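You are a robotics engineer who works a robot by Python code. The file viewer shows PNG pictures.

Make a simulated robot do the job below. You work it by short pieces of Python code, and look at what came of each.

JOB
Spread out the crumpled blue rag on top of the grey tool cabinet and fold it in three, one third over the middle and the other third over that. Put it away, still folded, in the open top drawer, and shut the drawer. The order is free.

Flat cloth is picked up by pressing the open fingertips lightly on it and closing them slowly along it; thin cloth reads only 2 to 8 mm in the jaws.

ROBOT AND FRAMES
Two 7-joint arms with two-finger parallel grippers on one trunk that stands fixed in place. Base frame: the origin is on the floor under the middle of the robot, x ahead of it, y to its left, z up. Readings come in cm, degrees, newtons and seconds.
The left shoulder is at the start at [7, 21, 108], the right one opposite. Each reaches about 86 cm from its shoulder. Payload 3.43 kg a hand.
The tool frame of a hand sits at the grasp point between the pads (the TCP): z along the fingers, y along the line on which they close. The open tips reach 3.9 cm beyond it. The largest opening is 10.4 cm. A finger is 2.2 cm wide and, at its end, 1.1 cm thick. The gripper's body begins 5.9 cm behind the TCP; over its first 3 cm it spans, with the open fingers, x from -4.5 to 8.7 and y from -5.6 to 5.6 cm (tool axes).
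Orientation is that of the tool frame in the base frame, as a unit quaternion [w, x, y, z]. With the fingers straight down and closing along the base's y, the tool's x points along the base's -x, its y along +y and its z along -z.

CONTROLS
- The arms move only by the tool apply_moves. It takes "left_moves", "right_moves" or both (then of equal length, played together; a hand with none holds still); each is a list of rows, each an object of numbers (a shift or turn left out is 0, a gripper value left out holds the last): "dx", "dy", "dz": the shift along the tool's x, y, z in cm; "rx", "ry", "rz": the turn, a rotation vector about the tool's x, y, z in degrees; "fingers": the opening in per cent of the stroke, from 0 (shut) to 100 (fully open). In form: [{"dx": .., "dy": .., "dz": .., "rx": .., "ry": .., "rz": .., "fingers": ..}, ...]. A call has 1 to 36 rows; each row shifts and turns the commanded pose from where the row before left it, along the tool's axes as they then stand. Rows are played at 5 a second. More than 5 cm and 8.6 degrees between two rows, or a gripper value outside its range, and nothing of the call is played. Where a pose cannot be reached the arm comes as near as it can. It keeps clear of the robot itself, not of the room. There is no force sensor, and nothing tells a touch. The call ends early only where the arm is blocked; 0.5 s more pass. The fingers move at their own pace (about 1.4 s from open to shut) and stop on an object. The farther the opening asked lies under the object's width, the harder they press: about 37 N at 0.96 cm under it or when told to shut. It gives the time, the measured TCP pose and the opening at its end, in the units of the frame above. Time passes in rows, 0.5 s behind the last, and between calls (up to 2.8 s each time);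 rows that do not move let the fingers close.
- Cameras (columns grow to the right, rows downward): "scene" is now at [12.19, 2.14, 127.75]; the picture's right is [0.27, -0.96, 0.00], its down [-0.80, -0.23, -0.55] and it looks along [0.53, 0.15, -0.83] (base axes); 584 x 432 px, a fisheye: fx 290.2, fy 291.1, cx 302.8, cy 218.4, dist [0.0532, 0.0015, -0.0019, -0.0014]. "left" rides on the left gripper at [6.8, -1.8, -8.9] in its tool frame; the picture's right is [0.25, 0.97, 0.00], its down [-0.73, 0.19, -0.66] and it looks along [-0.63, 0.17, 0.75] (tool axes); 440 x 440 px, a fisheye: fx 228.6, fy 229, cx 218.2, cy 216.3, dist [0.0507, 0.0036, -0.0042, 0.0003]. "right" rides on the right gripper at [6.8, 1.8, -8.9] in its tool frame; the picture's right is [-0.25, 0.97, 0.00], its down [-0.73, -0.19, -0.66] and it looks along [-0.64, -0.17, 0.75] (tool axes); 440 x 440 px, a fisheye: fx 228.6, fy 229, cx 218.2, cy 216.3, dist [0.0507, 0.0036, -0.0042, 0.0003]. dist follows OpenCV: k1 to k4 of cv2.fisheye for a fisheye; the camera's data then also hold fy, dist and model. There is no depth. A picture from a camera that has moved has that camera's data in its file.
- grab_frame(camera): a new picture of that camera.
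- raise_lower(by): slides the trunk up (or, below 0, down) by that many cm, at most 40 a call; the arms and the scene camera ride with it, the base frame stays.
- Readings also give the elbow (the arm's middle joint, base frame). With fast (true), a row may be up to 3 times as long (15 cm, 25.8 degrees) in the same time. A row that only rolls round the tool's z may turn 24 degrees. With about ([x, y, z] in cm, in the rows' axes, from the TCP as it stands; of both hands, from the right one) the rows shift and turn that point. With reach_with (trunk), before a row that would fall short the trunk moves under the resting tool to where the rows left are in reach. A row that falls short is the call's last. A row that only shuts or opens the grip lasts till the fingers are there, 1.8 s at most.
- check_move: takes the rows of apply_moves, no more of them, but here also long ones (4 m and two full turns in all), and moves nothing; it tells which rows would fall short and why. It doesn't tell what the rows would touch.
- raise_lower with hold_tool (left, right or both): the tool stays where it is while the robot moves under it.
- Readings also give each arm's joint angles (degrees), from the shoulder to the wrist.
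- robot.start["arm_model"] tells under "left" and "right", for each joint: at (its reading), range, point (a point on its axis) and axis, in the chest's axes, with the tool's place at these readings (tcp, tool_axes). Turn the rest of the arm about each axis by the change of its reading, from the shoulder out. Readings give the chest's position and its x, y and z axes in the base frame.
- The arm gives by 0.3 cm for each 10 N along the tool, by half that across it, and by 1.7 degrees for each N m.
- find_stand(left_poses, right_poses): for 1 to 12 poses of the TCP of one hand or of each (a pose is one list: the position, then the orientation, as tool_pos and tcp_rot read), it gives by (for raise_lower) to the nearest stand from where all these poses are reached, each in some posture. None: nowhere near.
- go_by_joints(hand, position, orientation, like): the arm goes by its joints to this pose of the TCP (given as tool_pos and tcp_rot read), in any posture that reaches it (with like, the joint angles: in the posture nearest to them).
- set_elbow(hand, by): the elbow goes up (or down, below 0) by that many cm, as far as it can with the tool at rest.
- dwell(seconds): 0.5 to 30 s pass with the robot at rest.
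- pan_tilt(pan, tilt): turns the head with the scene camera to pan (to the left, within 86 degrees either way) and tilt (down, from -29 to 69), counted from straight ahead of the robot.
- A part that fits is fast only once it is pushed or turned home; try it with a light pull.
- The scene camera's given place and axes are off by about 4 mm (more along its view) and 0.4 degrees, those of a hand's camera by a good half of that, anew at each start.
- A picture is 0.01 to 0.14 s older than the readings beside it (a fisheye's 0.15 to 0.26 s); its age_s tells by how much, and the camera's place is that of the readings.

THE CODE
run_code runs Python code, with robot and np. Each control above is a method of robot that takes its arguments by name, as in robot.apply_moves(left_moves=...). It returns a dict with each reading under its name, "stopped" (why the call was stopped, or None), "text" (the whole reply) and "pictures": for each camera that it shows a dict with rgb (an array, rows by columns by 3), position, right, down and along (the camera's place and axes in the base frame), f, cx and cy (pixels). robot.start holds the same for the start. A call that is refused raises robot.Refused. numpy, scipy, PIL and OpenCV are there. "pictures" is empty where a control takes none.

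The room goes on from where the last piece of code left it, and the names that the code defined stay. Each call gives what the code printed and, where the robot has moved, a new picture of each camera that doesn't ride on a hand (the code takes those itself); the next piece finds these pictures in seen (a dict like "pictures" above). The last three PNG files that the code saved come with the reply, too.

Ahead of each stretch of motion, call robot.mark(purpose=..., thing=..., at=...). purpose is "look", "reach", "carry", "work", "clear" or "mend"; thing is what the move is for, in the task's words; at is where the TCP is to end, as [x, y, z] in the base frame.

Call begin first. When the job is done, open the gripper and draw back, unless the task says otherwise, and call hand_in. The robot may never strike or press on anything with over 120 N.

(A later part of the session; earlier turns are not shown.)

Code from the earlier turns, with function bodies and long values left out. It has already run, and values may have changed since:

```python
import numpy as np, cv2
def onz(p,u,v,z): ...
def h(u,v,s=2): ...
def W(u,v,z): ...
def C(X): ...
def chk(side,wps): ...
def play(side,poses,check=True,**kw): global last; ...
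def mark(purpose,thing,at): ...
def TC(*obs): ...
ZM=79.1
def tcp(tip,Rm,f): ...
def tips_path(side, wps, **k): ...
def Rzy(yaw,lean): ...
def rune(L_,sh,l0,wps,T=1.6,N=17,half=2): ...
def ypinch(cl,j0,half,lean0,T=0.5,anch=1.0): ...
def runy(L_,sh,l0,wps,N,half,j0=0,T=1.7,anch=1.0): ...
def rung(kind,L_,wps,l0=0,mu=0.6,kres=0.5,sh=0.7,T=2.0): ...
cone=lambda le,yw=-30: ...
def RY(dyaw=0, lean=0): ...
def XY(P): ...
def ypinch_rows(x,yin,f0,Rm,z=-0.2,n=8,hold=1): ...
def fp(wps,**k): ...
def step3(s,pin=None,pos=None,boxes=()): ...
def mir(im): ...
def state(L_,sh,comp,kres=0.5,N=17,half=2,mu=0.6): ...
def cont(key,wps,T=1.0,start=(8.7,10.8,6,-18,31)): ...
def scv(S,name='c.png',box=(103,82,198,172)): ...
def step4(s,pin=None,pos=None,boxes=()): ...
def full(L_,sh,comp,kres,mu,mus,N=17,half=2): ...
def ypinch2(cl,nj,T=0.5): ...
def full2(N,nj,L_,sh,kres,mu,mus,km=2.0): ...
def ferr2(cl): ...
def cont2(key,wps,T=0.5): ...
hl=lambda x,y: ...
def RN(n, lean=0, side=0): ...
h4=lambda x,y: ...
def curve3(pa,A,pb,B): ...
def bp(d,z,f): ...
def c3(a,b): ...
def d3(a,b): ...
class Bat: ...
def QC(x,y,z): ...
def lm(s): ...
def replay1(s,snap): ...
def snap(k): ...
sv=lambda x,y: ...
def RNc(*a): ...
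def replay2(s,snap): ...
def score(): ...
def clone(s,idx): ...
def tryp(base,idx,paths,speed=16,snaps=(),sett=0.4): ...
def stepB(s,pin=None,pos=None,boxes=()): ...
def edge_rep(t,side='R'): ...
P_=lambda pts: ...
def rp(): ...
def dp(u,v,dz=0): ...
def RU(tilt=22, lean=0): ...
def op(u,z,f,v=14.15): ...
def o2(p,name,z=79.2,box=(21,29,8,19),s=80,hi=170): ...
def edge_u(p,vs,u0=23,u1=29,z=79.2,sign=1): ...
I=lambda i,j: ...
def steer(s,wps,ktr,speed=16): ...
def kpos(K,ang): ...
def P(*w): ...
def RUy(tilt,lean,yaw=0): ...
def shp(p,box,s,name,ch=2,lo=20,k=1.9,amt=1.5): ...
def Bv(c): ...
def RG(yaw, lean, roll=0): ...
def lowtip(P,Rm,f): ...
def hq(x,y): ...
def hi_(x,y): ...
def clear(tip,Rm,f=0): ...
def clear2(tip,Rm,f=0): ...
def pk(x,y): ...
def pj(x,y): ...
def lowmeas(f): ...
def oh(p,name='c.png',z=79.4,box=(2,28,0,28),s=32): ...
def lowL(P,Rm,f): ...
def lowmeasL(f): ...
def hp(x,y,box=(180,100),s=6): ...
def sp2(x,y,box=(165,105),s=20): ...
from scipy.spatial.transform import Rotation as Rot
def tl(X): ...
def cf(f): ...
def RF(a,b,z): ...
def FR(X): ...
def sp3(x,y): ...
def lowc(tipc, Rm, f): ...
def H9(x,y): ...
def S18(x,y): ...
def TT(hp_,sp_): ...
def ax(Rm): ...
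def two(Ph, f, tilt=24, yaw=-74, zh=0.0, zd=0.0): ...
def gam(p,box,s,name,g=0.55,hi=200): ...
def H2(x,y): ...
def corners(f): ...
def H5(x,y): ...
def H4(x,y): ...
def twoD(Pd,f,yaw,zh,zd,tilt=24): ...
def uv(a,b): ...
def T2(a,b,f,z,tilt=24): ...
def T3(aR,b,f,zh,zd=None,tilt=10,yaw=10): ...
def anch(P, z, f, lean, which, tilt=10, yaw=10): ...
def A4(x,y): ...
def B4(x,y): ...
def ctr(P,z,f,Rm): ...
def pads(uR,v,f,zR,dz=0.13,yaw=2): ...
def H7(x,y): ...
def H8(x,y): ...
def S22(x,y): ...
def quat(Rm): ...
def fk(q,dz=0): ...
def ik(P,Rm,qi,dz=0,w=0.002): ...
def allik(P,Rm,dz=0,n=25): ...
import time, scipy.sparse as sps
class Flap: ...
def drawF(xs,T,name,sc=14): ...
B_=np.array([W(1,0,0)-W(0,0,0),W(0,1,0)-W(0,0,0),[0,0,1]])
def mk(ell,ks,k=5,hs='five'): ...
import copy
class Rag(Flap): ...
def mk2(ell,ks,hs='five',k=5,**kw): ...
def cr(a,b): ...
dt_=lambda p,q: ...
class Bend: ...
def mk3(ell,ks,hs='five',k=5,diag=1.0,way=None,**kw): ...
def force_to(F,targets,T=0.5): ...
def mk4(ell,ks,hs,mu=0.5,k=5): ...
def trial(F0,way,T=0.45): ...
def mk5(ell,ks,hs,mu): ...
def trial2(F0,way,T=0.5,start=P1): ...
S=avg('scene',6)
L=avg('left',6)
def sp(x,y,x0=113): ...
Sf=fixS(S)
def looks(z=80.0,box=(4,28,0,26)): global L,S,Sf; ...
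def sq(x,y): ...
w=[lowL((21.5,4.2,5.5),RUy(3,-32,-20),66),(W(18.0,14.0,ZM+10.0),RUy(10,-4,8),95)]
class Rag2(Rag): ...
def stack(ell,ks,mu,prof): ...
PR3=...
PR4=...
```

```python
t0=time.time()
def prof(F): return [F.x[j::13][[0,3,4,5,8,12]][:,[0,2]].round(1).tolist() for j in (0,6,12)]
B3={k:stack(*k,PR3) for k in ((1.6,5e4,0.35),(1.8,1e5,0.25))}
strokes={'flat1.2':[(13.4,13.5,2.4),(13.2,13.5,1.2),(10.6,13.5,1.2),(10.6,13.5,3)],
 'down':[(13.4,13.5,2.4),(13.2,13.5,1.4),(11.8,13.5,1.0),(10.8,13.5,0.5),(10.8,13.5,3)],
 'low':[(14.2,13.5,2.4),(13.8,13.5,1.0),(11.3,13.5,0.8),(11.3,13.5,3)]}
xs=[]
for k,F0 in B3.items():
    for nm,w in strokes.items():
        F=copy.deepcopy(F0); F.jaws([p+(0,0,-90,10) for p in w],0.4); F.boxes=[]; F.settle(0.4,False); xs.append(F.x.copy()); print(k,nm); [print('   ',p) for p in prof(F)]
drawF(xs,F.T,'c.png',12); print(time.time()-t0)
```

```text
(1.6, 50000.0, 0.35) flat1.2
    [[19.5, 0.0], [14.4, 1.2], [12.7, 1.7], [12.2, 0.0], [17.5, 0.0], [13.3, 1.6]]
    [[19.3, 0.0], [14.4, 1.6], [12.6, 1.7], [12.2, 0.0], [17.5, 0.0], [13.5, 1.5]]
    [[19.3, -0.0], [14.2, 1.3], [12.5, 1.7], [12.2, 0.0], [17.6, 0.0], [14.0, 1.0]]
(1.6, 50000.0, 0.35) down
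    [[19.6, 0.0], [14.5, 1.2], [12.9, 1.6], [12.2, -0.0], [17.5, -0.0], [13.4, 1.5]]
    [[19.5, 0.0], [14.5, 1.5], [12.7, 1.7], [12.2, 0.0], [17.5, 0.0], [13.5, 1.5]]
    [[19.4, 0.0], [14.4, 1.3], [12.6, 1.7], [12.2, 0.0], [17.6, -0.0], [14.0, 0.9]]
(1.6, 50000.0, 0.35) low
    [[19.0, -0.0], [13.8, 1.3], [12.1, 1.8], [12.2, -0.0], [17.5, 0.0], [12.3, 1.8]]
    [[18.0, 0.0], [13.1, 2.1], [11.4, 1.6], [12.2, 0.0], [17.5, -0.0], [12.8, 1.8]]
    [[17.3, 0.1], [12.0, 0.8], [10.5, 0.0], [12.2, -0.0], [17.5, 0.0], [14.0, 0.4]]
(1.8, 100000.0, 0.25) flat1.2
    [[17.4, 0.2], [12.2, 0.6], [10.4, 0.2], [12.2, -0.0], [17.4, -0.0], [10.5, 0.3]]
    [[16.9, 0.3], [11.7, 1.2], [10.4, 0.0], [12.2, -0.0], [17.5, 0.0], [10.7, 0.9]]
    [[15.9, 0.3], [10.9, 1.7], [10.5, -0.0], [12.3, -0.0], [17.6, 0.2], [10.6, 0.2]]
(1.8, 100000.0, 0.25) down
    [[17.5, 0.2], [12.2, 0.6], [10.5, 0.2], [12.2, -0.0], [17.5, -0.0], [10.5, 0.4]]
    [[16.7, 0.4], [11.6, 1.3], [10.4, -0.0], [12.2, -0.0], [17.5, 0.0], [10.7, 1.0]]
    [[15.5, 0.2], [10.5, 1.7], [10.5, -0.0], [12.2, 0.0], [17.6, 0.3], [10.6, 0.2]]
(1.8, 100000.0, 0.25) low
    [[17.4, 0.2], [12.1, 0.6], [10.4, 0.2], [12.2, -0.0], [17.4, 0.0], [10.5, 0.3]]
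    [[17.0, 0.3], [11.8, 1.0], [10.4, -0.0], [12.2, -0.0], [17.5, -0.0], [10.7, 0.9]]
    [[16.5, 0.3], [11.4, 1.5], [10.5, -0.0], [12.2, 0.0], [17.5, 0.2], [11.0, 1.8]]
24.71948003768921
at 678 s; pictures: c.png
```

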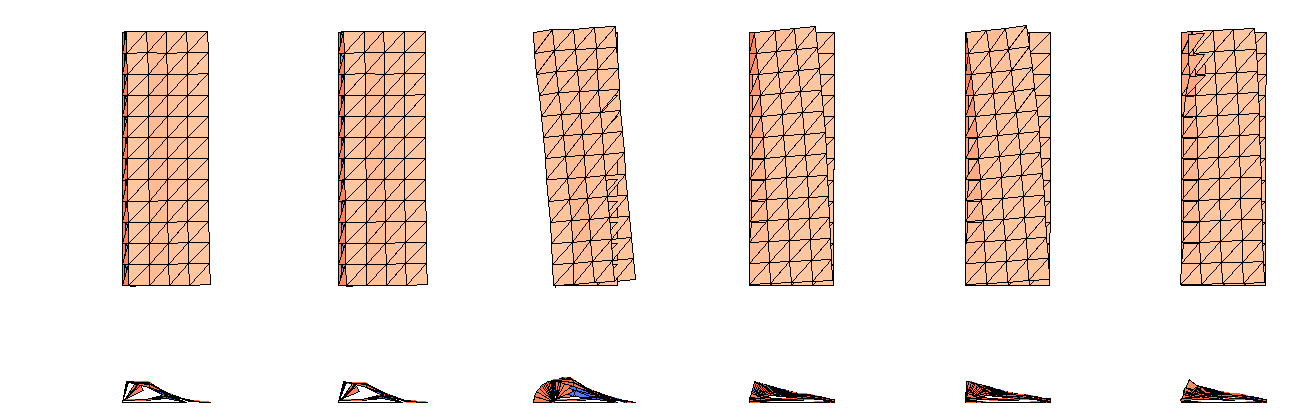

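```python
t0=time.time()
PR3b=[(19.75,0.1),(18.05,0.5),(16.3,0.85),(14.65,1.4),(12.9,1.65),(12.22,0),(13.98,0),(15.74,0),(17.5,0),(15.8,0.45),(14.1,0.2),(12.5,0.3),(13.9,1.2)]
B3[(1.7,1e5,0.35)]=stack(1.7,1e5,0.35,PR3b); print(prof(B3[(1.7,1e5,0.35)])[1])
strokes={'1.1':[(16.6,13.5,2.4),(16.4,13.5,1.1),(12.6,13.5,1.1),(12.6,13.5,3)],
 '0.8':[(17.2,13.5,2.4),(17.0,13.5,0.8),(13.2,13.5,0.8),(13.2,13.5,3)]}
xs=[]
for k,F0 in B3.items():
    for nm,w in strokes.items():
        F=copy.deepcopy(F0); F.jaws([p+(0,0,-90,10) for p in w],0.4); F.boxes=[]; F.settle(0.4,False); xs.append(F.x.copy()); print(k,nm); [print('   ',p) for p in prof(F)]
drawF(xs,F.T,'c.png',12); print(time.time()-t0)
```

```text
[[19.6, 0.0], [14.7, 1.5], [12.9, 1.6], [12.2, 0.0], [17.5, -0.0], [13.7, 1.4]]
(1.6, 50000.0, 0.35) 1.1
    [[17.4, 0.2], [12.2, 0.5], [10.5, 0.1], [12.2, -0.0], [17.5, 0.0], [10.5, 0.2]]
    [[17.1, 0.3], [11.9, 0.8], [10.4, 0.0], [12.2, 0.0], [17.5, 0.0], [10.7, 0.7]]
    [[16.7, 0.3], [11.6, 1.3], [10.4, -0.0], [12.2, 0.0], [17.6, 0.1], [10.7, 0.1]]
(1.6, 50000.0, 0.35) 0.8
    [[17.4, 0.2], [12.2, 0.6], [10.4, 0.3], [12.2, 0.0], [17.5, 0.0], [10.7, 0.3]]
    [[16.7, 0.5], [11.6, 1.3], [10.4, 0.0], [12.2, -0.0], [17.5, 0.0], [10.7, 0.1]]
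    [[15.5, 0.3], [10.5, 1.7], [10.5, 0.0], [12.2, 0.0], [17.5, 0.2], [10.6, 0.2]]
(1.8, 100000.0, 0.25) 1.1
    [[17.2, 0.3], [12.1, 0.7], [10.4, 0.1], [12.2, 0.0], [17.5, 0.0], [10.6, 0.3]]
    [[15.8, 0.7], [10.7, 1.7], [10.4, -0.0], [12.2, 0.0], [17.5, -0.0], [10.6, 0.2]]
    [[14.1, 0.2], [9.0, 0.9], [10.5, -0.0], [12.2, 0.0], [17.5, 0.5], [10.5, 0.2]]
(1.8, 100000.0, 0.25) 0.8
    [[17.4, 0.2], [12.2, 0.6], [10.5, 0.1], [12.2, 0.0], [17.5, 0.0], [10.5, 0.3]]
    [[16.6, 0.4], [11.5, 1.4], [10.4, 0.0], [12.2, -0.0], [17.4, 0.0], [10.4, 0.2]]
    [[15.4, 0.3], [10.4, 1.7], [10.5, 0.0], [12.2, -0.0], [17.6, 0.3], [10.6, 0.2]]
(1.7, 100000.0, 0.35) 1.1
    [[17.5, 0.2], [12.2, 0.5], [10.5, 0.2], [12.2, 0.0], [17.5, 0.0], [10.5, 0.1]]
    [[17.2, 0.3], [11.9, 0.9], [10.4, 0.0], [12.2, 0.0], [17.5, -0.0], [10.6, 0.7]]
    [[16.8, 0.3], [11.7, 1.2], [10.5, -0.0], [12.2, -0.0], [17.5, 0.1], [10.6, 0.8]]
(1.7, 100000.0, 0.35) 0.8
    [[17.4, 0.2], [12.2, 0.6], [10.5, 0.2], [12.2, 0.0], [17.5, 0.0], [10.5, 0.4]]
    [[16.9, 0.3], [11.7, 1.2], [10.4, 0.0], [12.2, 0.0], [17.5, 0.0], [10.7, 0.9]]
    [[15.9, 0.3], [10.9, 1.7], [10.5, -0.0], [12.2, -0.0], [17.5, 0.2], [10.6, 0.1]]
24.126171588897705
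at 678 s; pictures: c.png
```

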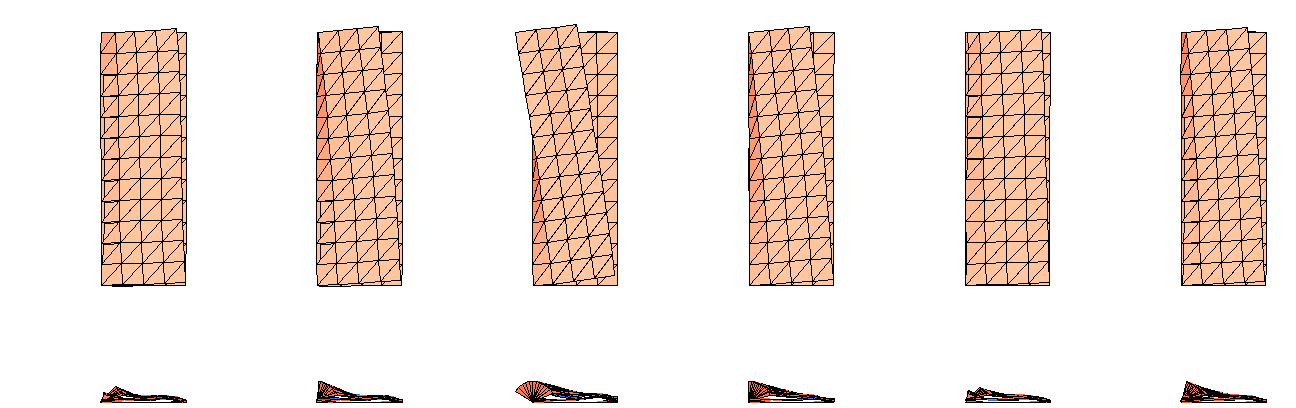

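```python
t0=time.time()
B4={k:stack(*k,PR4) for k in ((1.7,7e4,0.35),)}
def carry(F0,yaw,g0,z0,vc=12.8,uc=14.0,g1=1.1,lift=12,mu2=None,extra=None):
    F=copy.deepcopy(F0); out=[]
    F.jaws([(uc,vc,2.5,0,0,yaw,g0),(uc,vc,z0,0,0,yaw,g0)],0.3); F.jaws([(uc,vc,z0,0,0,yaw,g0),(uc,vc,z0,0,0,yaw,g1)],0.9); out.append(F.x.copy())
    F.attach(); print('held',len(F.held),sorted((int(i//13),int(i%13)) for i in F.held))
    F.jaws([(uc,vc,z0,0,0,yaw,g1),(uc,vc,lift,0,0,yaw,g1)],0.7); F.jaws([(uc,vc,lift,0,0,yaw,g1)]*2,0.7); x=F.x.copy(); x[:,2]-=x[:,2].min(); out.append(x); out.append(x[:,[1,0,2]]*[0.7,1,1]+[2,0,0])
    if mu2: F.mu=mu2
    F.jaws([(uc,vc,lift,0,0,yaw,g1),(uc,vc,0.5,0,0,yaw,g1)],0.9); out.append(F.x.copy()); F.held=None
    F.jaws([(uc,vc,0.5,0,0,yaw,g1),(uc,vc,0.5,0,0,yaw,9),(uc,vc,5,0,0,yaw,9)],0.5); F.boxes=[]; F.settle(0.4,False); out.append(F.x.copy()); [print('   ',p) for p in prof(F)]
    return F,out
F0=B4[(1.7,7e4,0.35)]
F,o=carry(F0,0,8.5,0.05); drawF(o,F.T,'a.png',13)
F,o=carry(F0,0,4.5,0.45); drawF(o,F.T,'b.png',13)
F,o=carry(F0,-90,5.5,0.45); drawF(o,F.T,'c.png',13); print(time.time()-t0)
```

```text
held 5 [(0, 6), (1, 6), (2, 6), (6, 6), (10, 6)]
    [[19.5, 0.0], [14.2, -0.0], [12.4, 0.0], [13.9, 0.8], [18.7, 0.3], [11.8, 0.2]]
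    [[16.1, 0.3], [11.3, 1.7], [11.2, 0.0], [13.0, 0.0], [18.2, 0.1], [11.4, 0.2]]
    [[13.1, 0.1], [8.5, 0.0], [10.1, -0.0], [11.8, 0.0], [15.2, -0.0], [10.7, 0.0]]
held 0 []
    [[14.1, 0.3], [8.8, 0.7], [10.4, 0.0], [12.2, 0.0], [17.5, 0.0], [10.7, 0.2]]
    [[13.6, 0.3], [8.7, 0.0], [10.4, -0.0], [12.2, 0.0], [17.5, 0.0], [10.6, 0.2]]
    [[12.9, 0.3], [8.7, 0.0], [10.5, 0.0], [12.2, 0.0], [17.5, 0.4], [10.5, 0.2]]
held 2 [(1, 6), (2, 6)]
    [[14.3, 0.2], [9.1, 0.3], [7.4, 0.1], [9.1, 0.0], [14.3, 0.0], [21.2, -0.0]]
    [[16.2, 1.1], [11.1, 1.1], [9.3, 1.0], [11.1, 1.2], [16.3, 1.4], [23.3, 0.0]]
    [[15.3, 0.2], [10.1, 0.7], [8.5, 0.0], [10.2, 0.0], [15.5, 0.0], [22.5, -0.0]]
38.316235303878784
at 678 s; pictures: a.png, b.png, c.png
```

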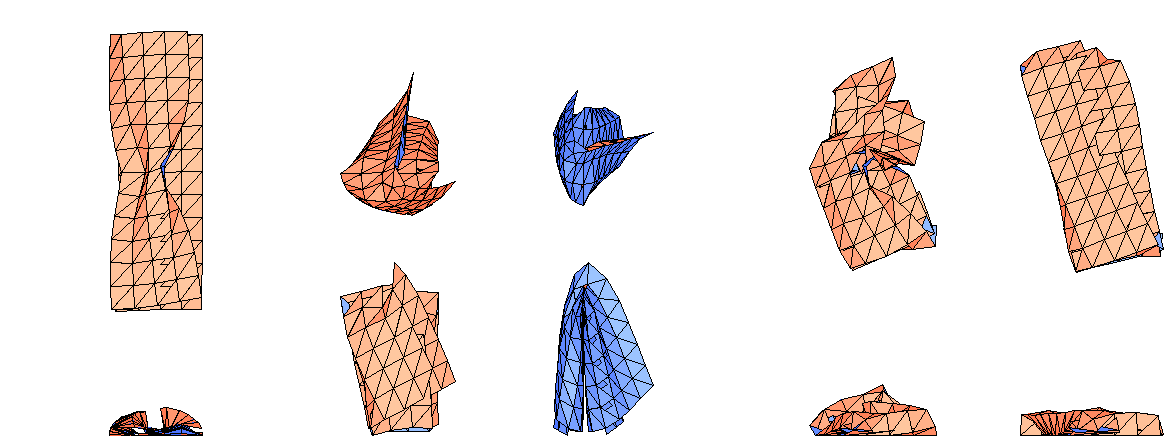

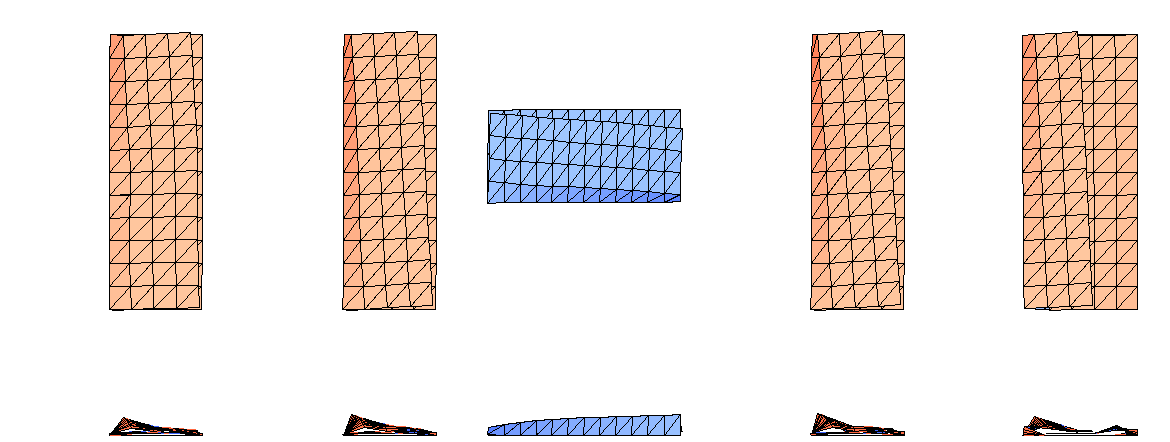

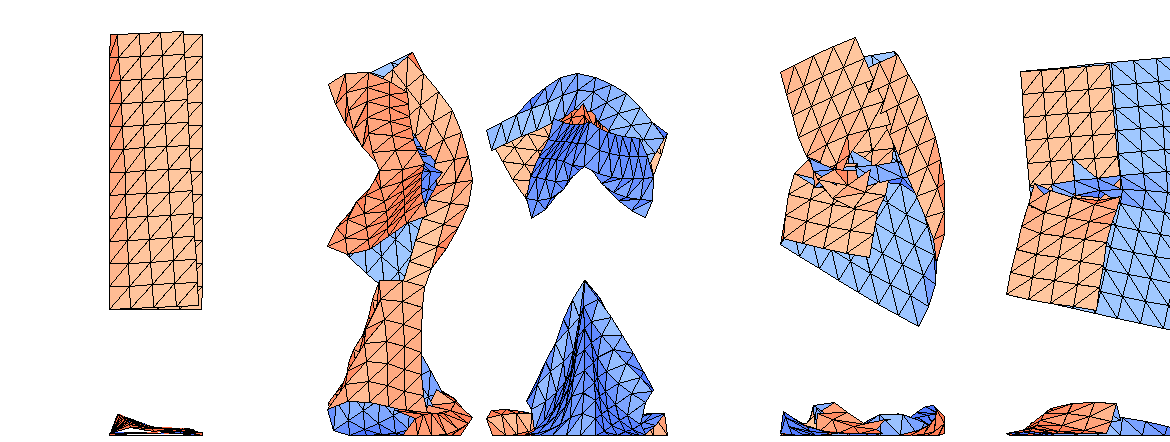

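```python
def kin(F,fun,T):
    n=int(T/F.dt); m=20; hs=np.array([fun(t) for t in np.linspace(0,1,m+1)])
    for i in range(n):
        t=(i+1)/n*m; k=min(int(t),m-1); F.step(hs[k]+(hs[k+1]-hs[k])*(t-k),damp=F.damp)
def lay(i): return (0,i-6) if 4<=i<=8 else ((1,10-i) if i>8 else (2,2-i))
def squeeze(F,cols,uc=14.0):
    ids=[(i,j) for j in cols for i in range(13)]; F.held=[F.ix(*p) for p in ids]; x0=F.x[F.held].copy(); a=F.a
    def shape(al):
        out=[]
        for (i,j),p in zip(ids,x0):
            l,k=lay(i); o=0.19*l+(0.19 if i==4 else 0.1 if i==8 else 0); sg=np.sign(k)
            out.append([uc+k*a*np.sin(al)+sg*o*np.cos(al),p[1],(2-abs(k))*a*np.cos(al)+(o*np.sin(al) if k else o*1.3)])
        return np.array(out)
    s0=shape(np.radians(80)); kin(F,lambda t:x0+(s0-x0)*t,0.2); kin(F,lambda t:shape(np.radians(80-74*t)),0.6)
def ridge(F,jc=6,rows=(1,2,3,5,6,7,9,10,11),nb=2):
    ids=[(i,j) for j in range(jc-nb,jc+nb+1) for i in rows]; F.held=[F.ix(*p) for p in ids]; x0=F.x[F.held].copy(); a=F.a; vc=2.2+jc*a
    def shape(al):
        out=[]
        for (i,j),p in zip(ids,x0):
            l,_=lay(i); k=j-jc; o=0.19*l; out.append([p[0],vc+k*a*np.sin(al)+np.sign(k)*o*np.cos(al),(nb-abs(k))*a*np.cos(al)+(o*np.sin(al) if k else o*1.3)])
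        return np.array(out)
    s0=shape(np.radians(80)); kin(F,lambda t:x0+(s0-x0)*t,0.2); kin(F,lambda t:shape(np.radians(80-76*t)),0.6)
def side(x): x=x.copy(); return x[:,[1,0,2]]*[0.72,1,1]+[1.5,0,0]
def ferry(F,lift=10,mu2=None,shift=(0,0,0)):
    out=[F.x.copy()]; x0=F.x[F.held].copy(); sm=lambda t:t*t*(3-2*t)
    kin(F,lambda t:x0+[0,0,lift*sm(t)],0.8); F.settle(0.8); x=F.x.copy(); x[:,2]-=x[:,2].min(); out+=[x,side(x)]
    if mu2: F.mu=mu2
    kin(F,lambda t:x0+[0,0,lift*(1-sm(t))]+np.array(shift)*t,1.0); out.append(F.x.copy()); F.held=None; F.settle(0.7,False); out.append(F.x.copy()); [print('   ',p) for p in prof(F)]; return out
t0=time.time()
F=copy.deepcopy(F0); squeeze(F,(5,6,7)); drawF(ferry(F),F.T,'a.png',13)
F=copy.deepcopy(F0); squeeze(F,(6,)); drawF(ferry(F),F.T,'b.png',13)
F=copy.deepcopy(F0); ridge(F); drawF(ferry(F),F.T,'c.png',13); print(time.time()-t0)
```

```text
[[17.6, 0.0], [12.4, 0.3], [10.9, 0.0], [12.2, 0.0], [17.5, -0.0], [10.7, 0.0]]
    [[17.6, 0.2], [12.3, 0.6], [10.6, 0.1], [12.3, 0.0], [17.6, 0.0], [10.6, 0.0]]
    [[17.6, 0.4], [12.3, 0.0], [10.8, -0.0], [12.5, 0.0], [17.8, -0.0], [11.2, -0.0]]
    [[17.4, 0.0], [12.1, -0.0], [10.3, -0.0], [11.8, 0.5], [17.0, -0.0], [10.1, 0.1]]
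    [[17.7, 0.2], [12.5, 0.5], [10.8, 0.1], [12.5, 0.1], [17.7, 0.0], [10.7, -0.0]]
    [[18.2, -0.0], [13.0, -0.0], [11.2, 0.0], [13.0, 0.2], [18.3, 0.0], [11.3, 0.1]]
    [[17.1, 0.0], [11.9, 0.0], [10.2, -0.0], [11.9, 0.4], [17.2, 0.5], [10.2, 0.1]]
    [[17.2, 0.4], [11.9, 0.4], [10.2, 0.0], [12.0, 0.0], [17.2, 0.0], [10.3, 0.7]]
    [[17.3, 0.0], [12.0, 0.0], [10.4, 0.6], [12.1, 0.3], [17.4, 0.2], [10.5, 0.0]]
24.9193913936615
at 678 s; pictures: a.png, b.png, c.png
```

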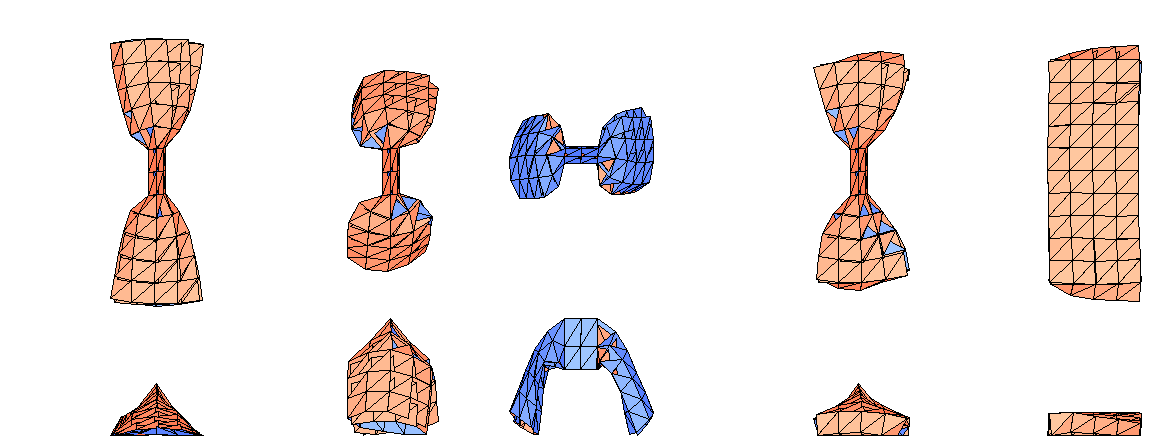

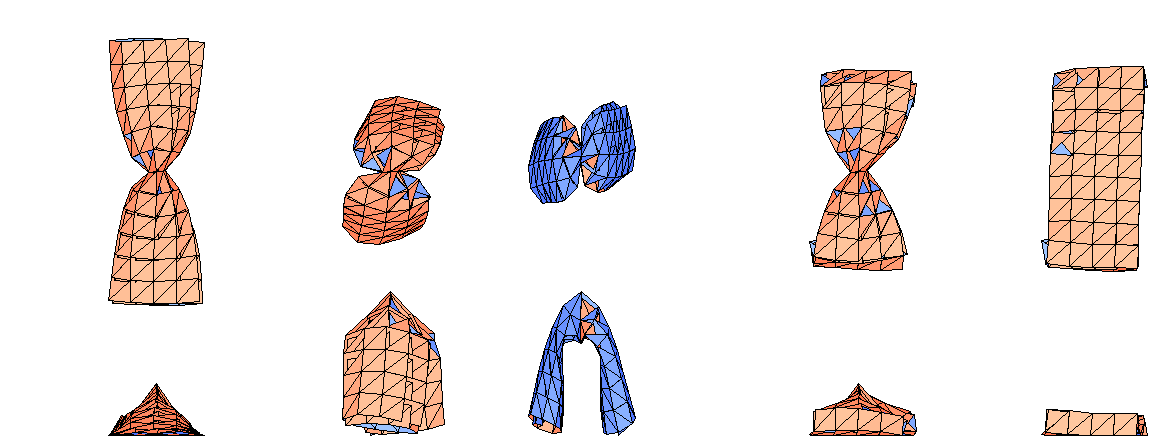

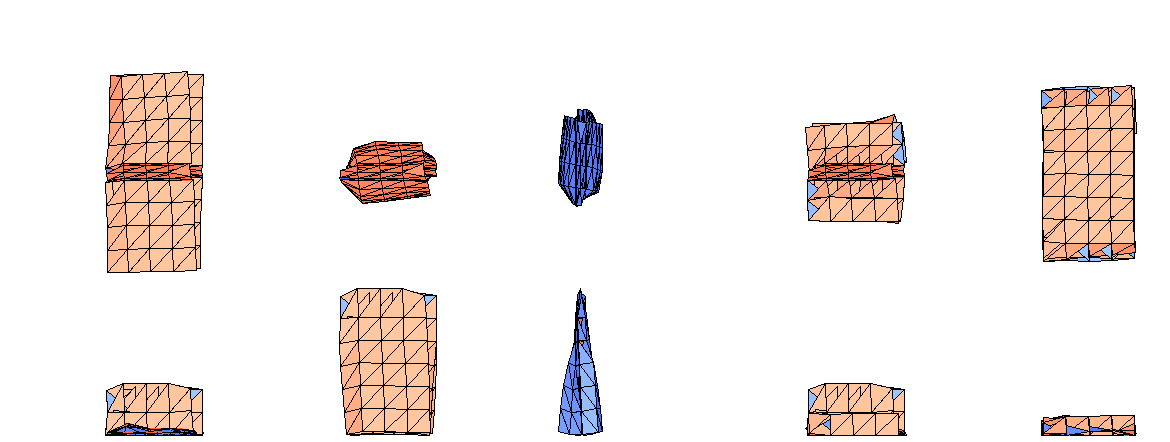

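```python
def path(F,x0,c,pts,Ts):
    # pts: (dv,dz,pitch)
    for a_,b_,T in zip(pts[:-1],pts[1:],Ts):
        a_=np.array(a_,float); b_=np.array(b_,float)
        def fun(t):
            p=a_+(b_-a_)*t; return c+Rot.from_euler('x',p[2],degrees=True).apply(x0-c)+[0,p[0],p[1]]
        kin(F,fun,T)
def endcarry(F,H=19,pitch=0,mu2=None):
    out=[F.x.copy()]; x0=F.x[F.held].copy(); c=x0.mean(0); c[2]=0
    path(F,x0,c,[(0,0,0),(3,8,pitch/2),(8,H,pitch)],[0.6,0.8]); F.settle(1.0); x=F.x.copy(); zl=x[:,2].min(); x[:,2]-=zl; out+=[x,side(x)]; print('lowest',zl)
    if mu2: F.mu=mu2
    h0=H-zl
    path(F,x0,c,[(8,H,pitch),(8,h0+0.3,pitch),(3,h0-2.5,pitch),(-3,h0*0.45,pitch/2),(-7,0.2,0)],[0.3,0.5,0.6,0.7]); x=F.x.copy(); x[:,1]+=7; out.append(x); F.held=None; F.settle(0.7,False); x=F.x.copy(); x[:,1]+=7; out.append(x); [print('   ',p) for p in prof(F)]; return out
t0=time.time()
F=copy.deepcopy(F0); squeeze(F,(1,2,3)); drawF(endcarry(F),F.T,'a.png',13)
F=copy.deepcopy(F0); squeeze(F,(2,)); drawF(endcarry(F,pitch=-25),F.T,'b.png',13)
F=copy.deepcopy(F0); ridge(F,2,nb=1); drawF(endcarry(F),F.T,'c.png',13); print(time.time()-t0)
```

```text
lowest 6.084905920420312
    [[17.4, 0.2], [12.1, 0.5], [10.4, 0.4], [12.1, -0.0], [17.4, 0.4], [10.4, 0.2]]
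    [[17.4, 0.3], [12.1, 1.0], [10.6, 0.1], [12.4, 0.0], [17.8, -0.0], [10.9, 0.2]]
    [[16.9, 0.3], [11.9, 1.6], [11.2, 0.0], [13.0, 0.0], [18.4, 0.2], [11.4, 0.1]]
lowest 3.283608904022515
    [[17.4, 0.2], [12.2, 0.5], [10.4, 0.4], [12.1, 0.0], [17.4, -0.0], [10.4, 0.2]]
    [[15.8, 0.5], [10.8, 1.7], [10.8, -0.0], [12.6, -0.0], [17.9, 0.0], [10.9, 0.2]]
    [[14.3, 0.2], [9.6, 0.0], [11.4, 0.0], [13.2, 0.0], [18.5, 0.5], [11.5, 0.2]]
lowest 2.3940367020644224
    [[17.1, 0.5], [11.8, 0.2], [10.1, 0.0], [11.8, 0.0], [17.0, 0.0], [10.0, 0.2]]
    [[16.2, 0.5], [11.1, 1.7], [10.9, 0.0], [12.7, 0.0], [18.0, -0.0], [11.1, 0.2]]
    [[15.0, 0.2], [10.0, 0.0], [11.8, -0.0], [13.6, -0.0], [18.9, 0.2], [12.0, 0.1]]
32.408297061920166
at 678 s; pictures: a.png, b.png, c.png
```

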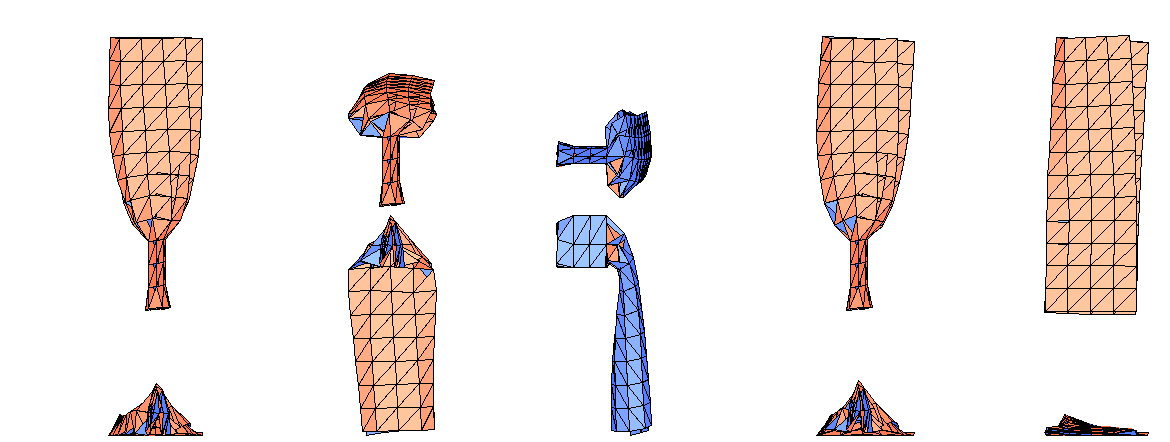

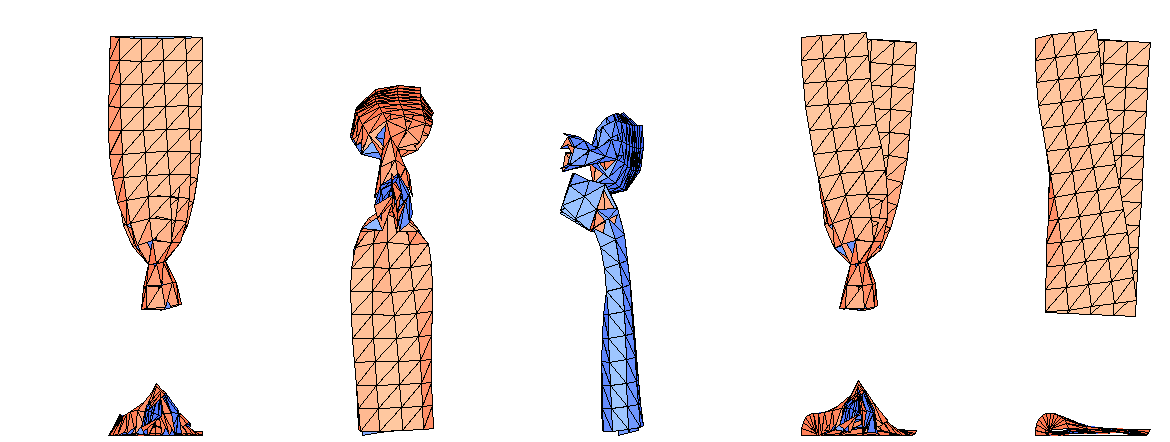

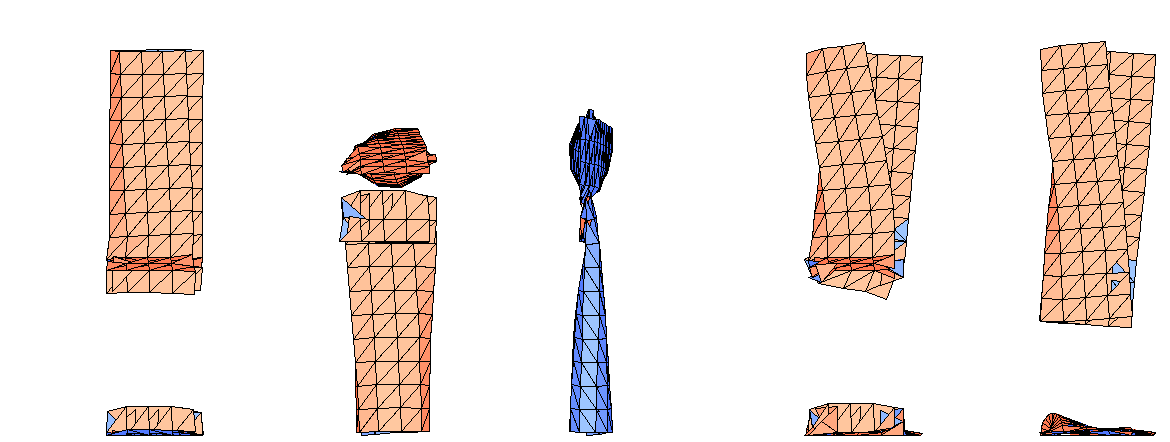

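```python
def endcarry2(F,H=18,pitch=0,pl=0,mu2=None,drag=15):
    x0=F.x[F.held].copy(); c=x0.mean(0); c[2]=0
    path(F,x0,c,[(0,0,0),(2,7,pitch/2),(6,H,pitch)],[0.5,0.7]); F.settle(0.7); x=F.x.copy(); zl=x[:,2].min(); x[:,2]-=zl; out=[side(x)]
    if mu2: F.mu=mu2
    h0=H-zl
    path(F,x0,c,[(6,H,pitch),(6,h0+0.3,pitch),(6-drag*0.33,h0-2.5,pitch),(6-drag*0.73,h0*0.45,pl),(6-drag,0.2,0)],[0.3,0.45,0.5,0.6]); F.held=None; F.settle(0.6,False); x=F.x.copy(); x[:,1]+=drag-6; out.append(x)
    print('hang',round(h0,1),'err',folderr(F.x)); return out
def folderr(x):
    g=x.reshape(13,13,3); e1=np.linalg.norm(g[:4,:,:2]-g[8:4:-1,:,:2],axis=2); e2=np.linalg.norm(g[9:,:,:2]-g[7:3:-1,:,:2],axis=2)
    return np.round([e1.mean(),e1.max(),e2.mean(),e2.max(),np.ptp(x[:,1])],1)
t0=time.time(); xs=[]
for cols,pitch in (((2,3,4),0),((3,4),0),((3,4,5),0),((3,4),20),((4,),10),((3,),20)):
    F=copy.deepcopy(F0); squeeze(F,cols); print(cols,pitch,end=' '); xs+=endcarry2(F,pitch=pitch,pl=-10)
drawF(xs[:6],F.T,'a.png',12); drawF(xs[6:],F.T,'b.png',12); print(time.time()-t0)
```

```text
(2, 3, 4) 0 hang 10.9 err [ 0.5  1.4  0.1  0.3 21.5]
(3, 4) 0 hang 10.9 err [ 0.5  1.5  0.1  0.3 21.5]
(3, 4, 5) 0 hang 9.0 err [ 0.4  1.4  0.2  0.4 21.6]
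(3, 4) 20 hang 10.7 err [ 1.2  3.   0.1  0.3 22. ]
(4,) 10 hang 10.7 err [ 0.5  1.4  0.2  0.3 21.5]
(3,) 20 hang 13.4 err [ 1.1  3.7  0.6  1.1 18.6]
59.50965762138367
at 678 s; pictures: a.png, b.png
```

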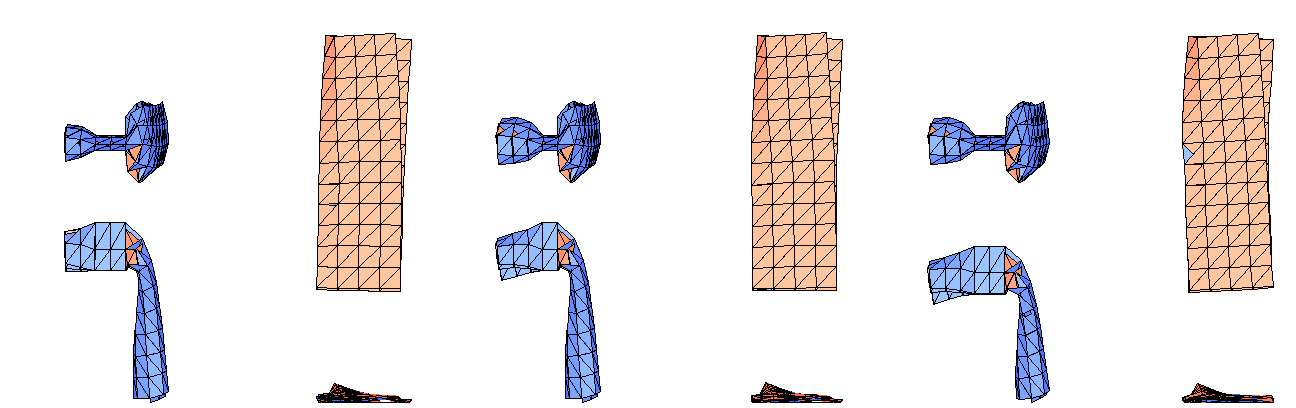

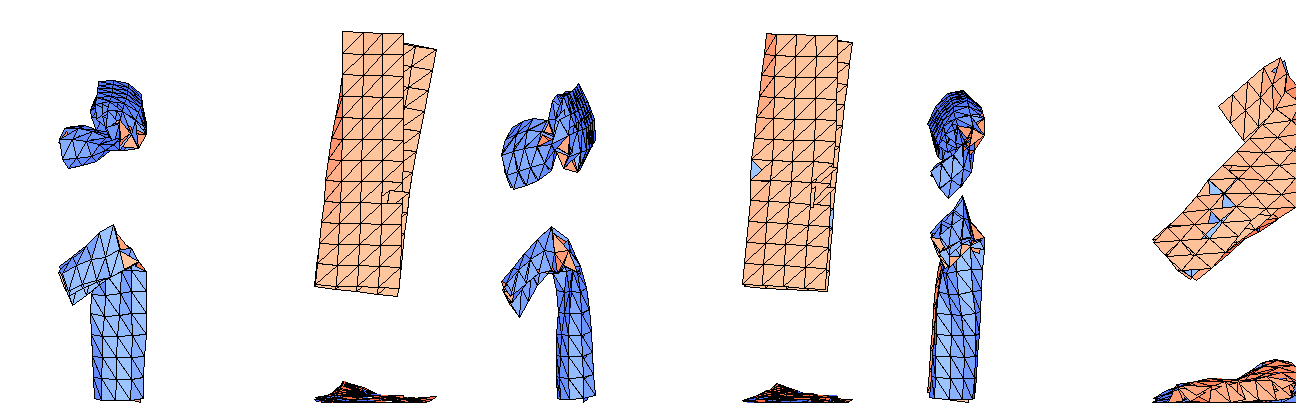

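```python
n_=np.array([0.976,0.218]); a_=np.array([-0.218,0.976]); Hc=np.array([14.15,14.0])-0.8*a_
Rs=RUy(6,0,-77.4)
def at2(d,z,f=95): p=Hc+d*n_; return (W(p[0],p[1],ZM+z),Rs,f)
w1=[at2(4.6,4.0),at2(4.3,1.1)]; w2=[at2(1.6,1.1)]
print(chk('left',[(tcp(*x),x[1]) for x in w1+w2]),[clear2(*x) for x in w1+w2])
mark('reach','blue rag',tcp(*w1[-1]))
r=play('left',tips_path('left',w1,blend=1.0,rspeed=40))
print(corners(95))
looks()
```

```text
every row is in reach [[6.5, 10.8, 7.7, 12.8], [6.5, 10.8, 6.4, 9.9], [6.5, 11.2, 6.5, 9.9]]
t=681.0 left pos [59.64 50.64 84.14] cab [17.93 13.86 84.14] err [-0.29  0.    0.15] aerr 0.4 gap 9.84 q [-58.5, 143.7, 14.2, 56.8, -42.0, 50.5, 85.3] chest z 102.93 stopped None
[[18.59, 8.41, 1.13], [16.23, 19.1, 1.15]]
[10.92 10.37 92.31]
at 681 s; pictures: scene, b.png, a.png, c.png
```

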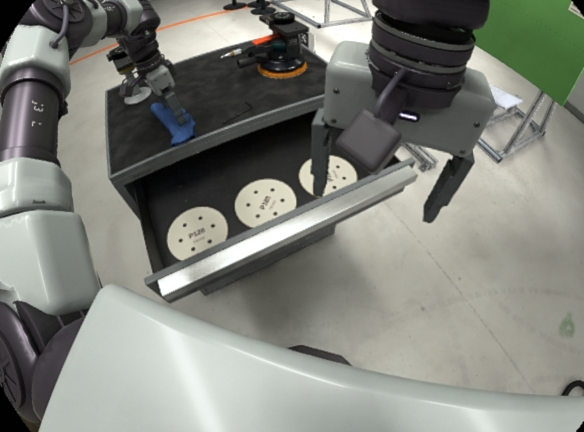

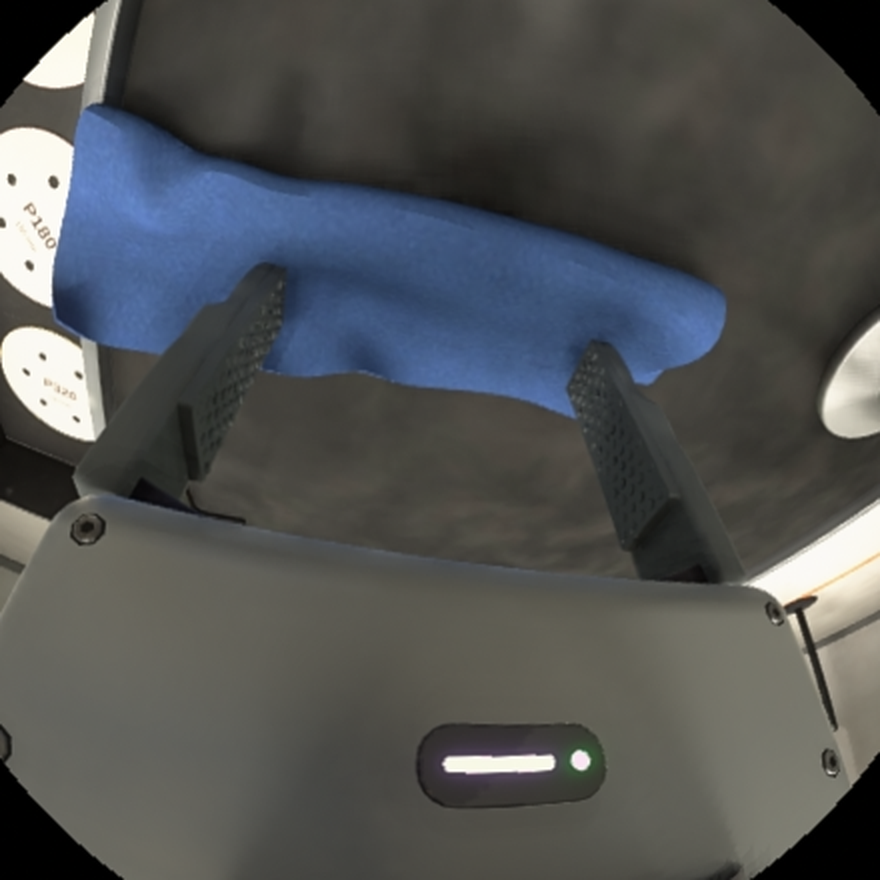

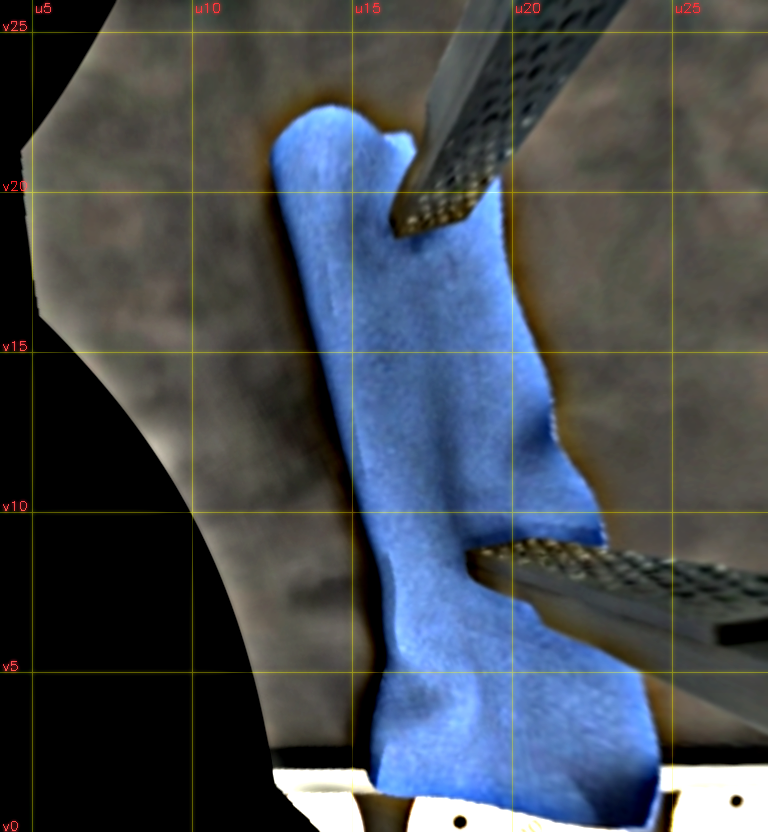

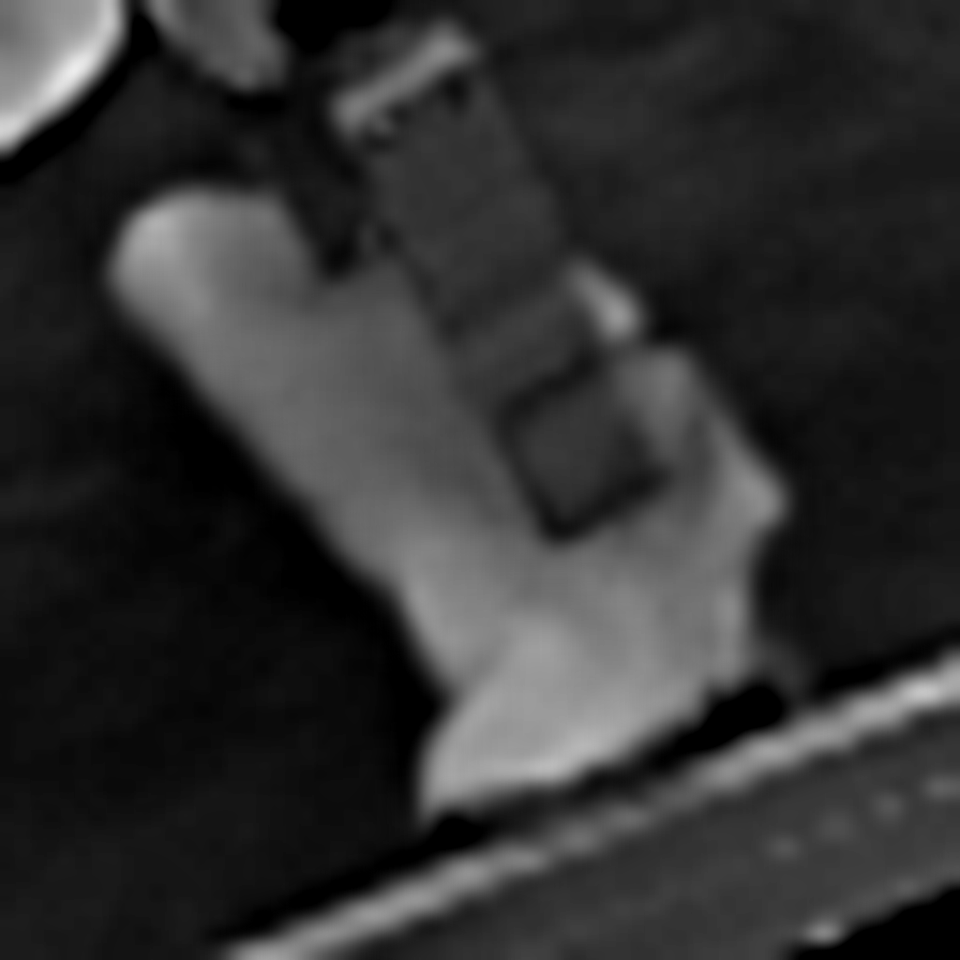

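```python
w2=[at2(1.6,0.95)]
mark('work','blue rag',tcp(*w2[-1]))
r=play('left',tips_path('left',w2,speed=3))
print(corners(95))
looks()
```

```text
t=682.6 left pos [57.31 51.96 84.04] cab [15.36 13.12 84.04] err [-0.36 -0.15  0.2 ] aerr 0.4 gap 9.84 q [-55.1, 140.3, 13.1, 61.8, -42.7, 47.4, 83.7] chest z 102.93 stopped None
[[16.02, 7.67, 1.03], [13.66, 18.35, 1.05]]
[ 8.27  9.79 92.12]
at 683 s; pictures: scene, b.png, a.png, c.png
```

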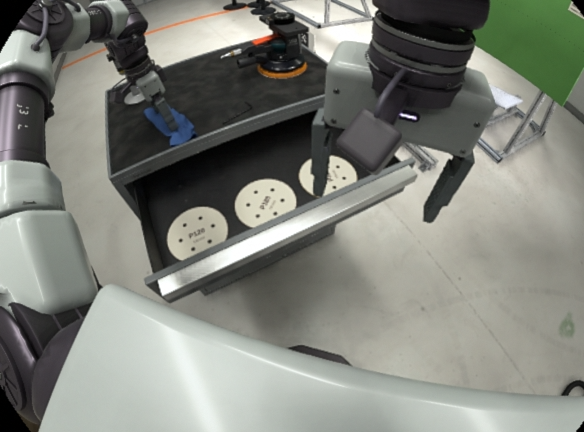

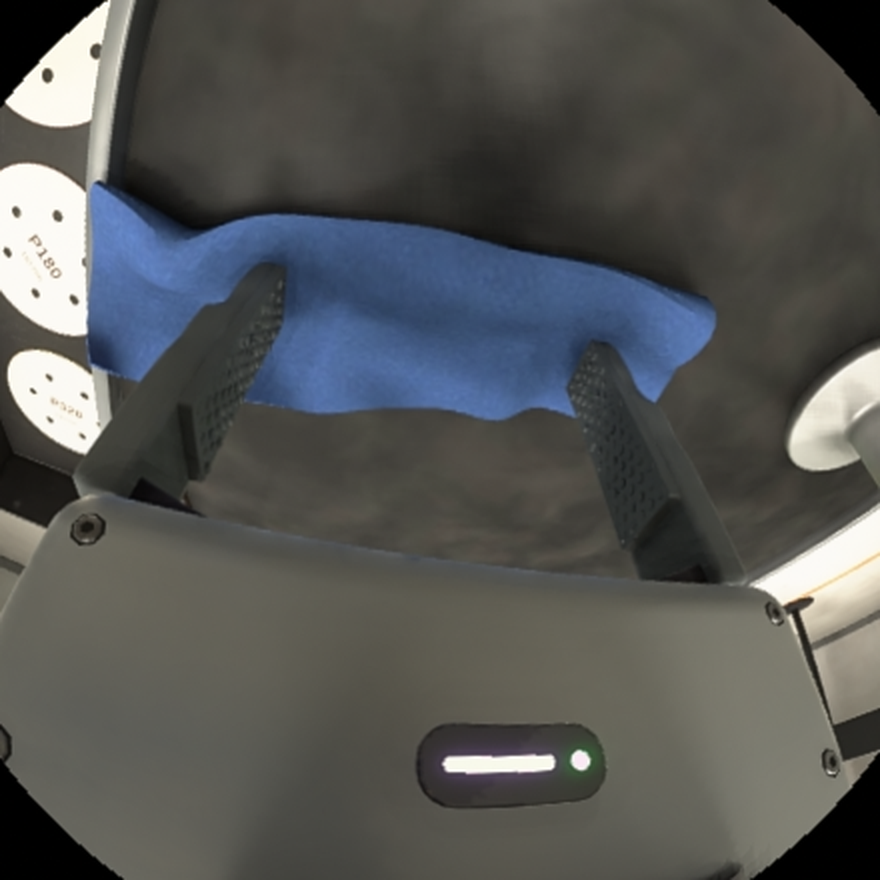

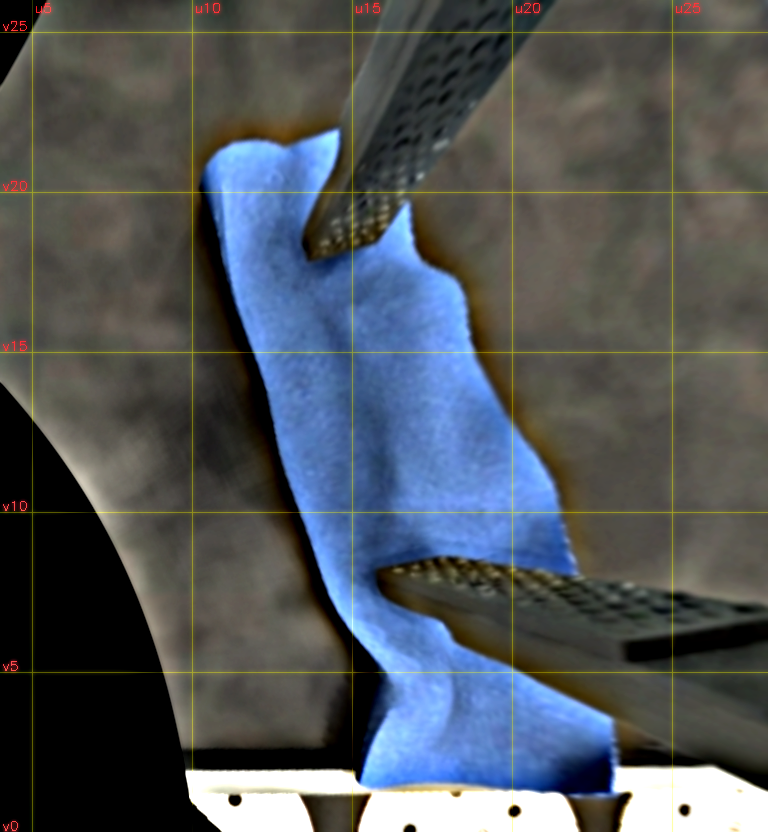

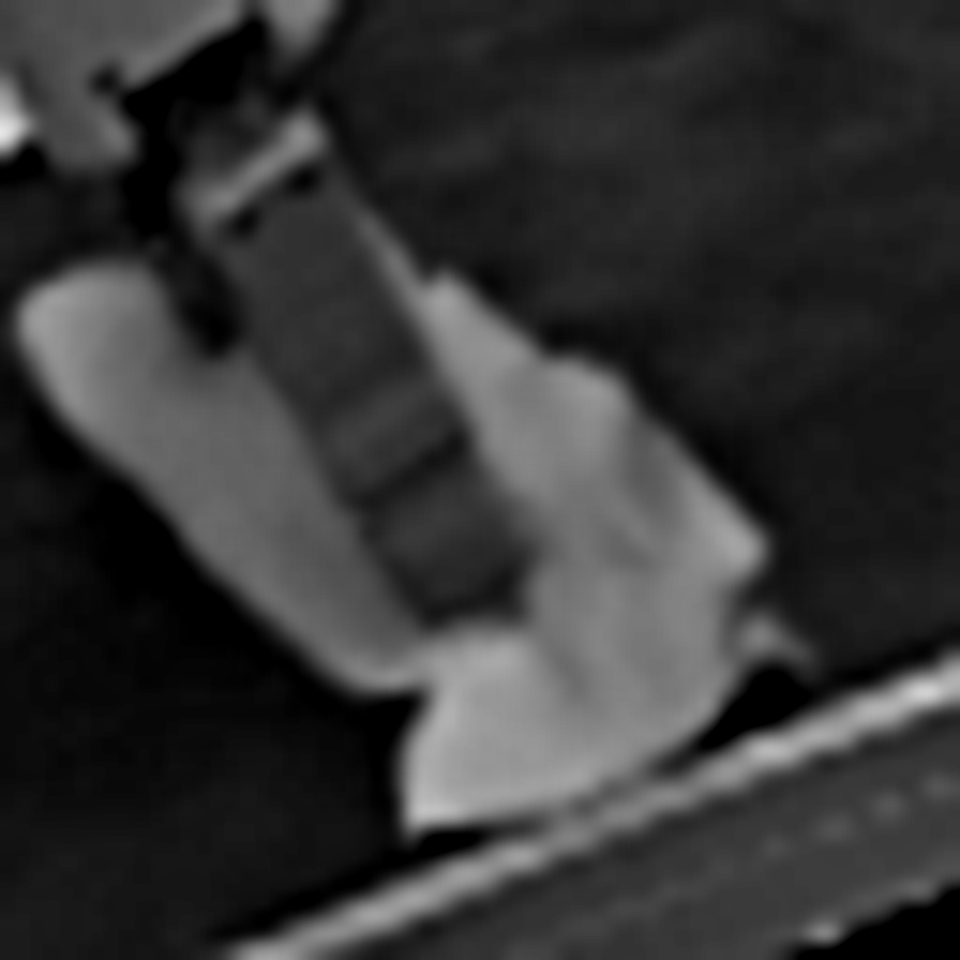

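```python
w=[at2(1.6,4.0),(W(17.6,9.5,ZM+8.5),RUy(4,-2,14),95)]
print(chk('left',[(tcp(*x),x[1]) for x in w]),[clear2(*x) for x in w])
mark('reach','blue rag',tcp(*w[-1]))
r=play('left',tips_path('left',w,blend=1.0,rspeed=42))
looks()
```

```text
every row is in reach [[6.5, 11.2, 7.9, 12.8], [12.8, 20.2, 15.2, 17.6]]
t=685.8 left pos [55.85 47.65 91.49] cab [17.42  9.06 91.49] err [-0.19 -0.02  0.09] aerr 0.3 gap 9.84 q [-49.2, 139.1, 34.3, 66.9, -74.2, 33.6, 165.8] chest z 102.93 stopped None
[20.73  2.08 99.98]
at 686 s; pictures: scene, b.png, a.png, c.png
```

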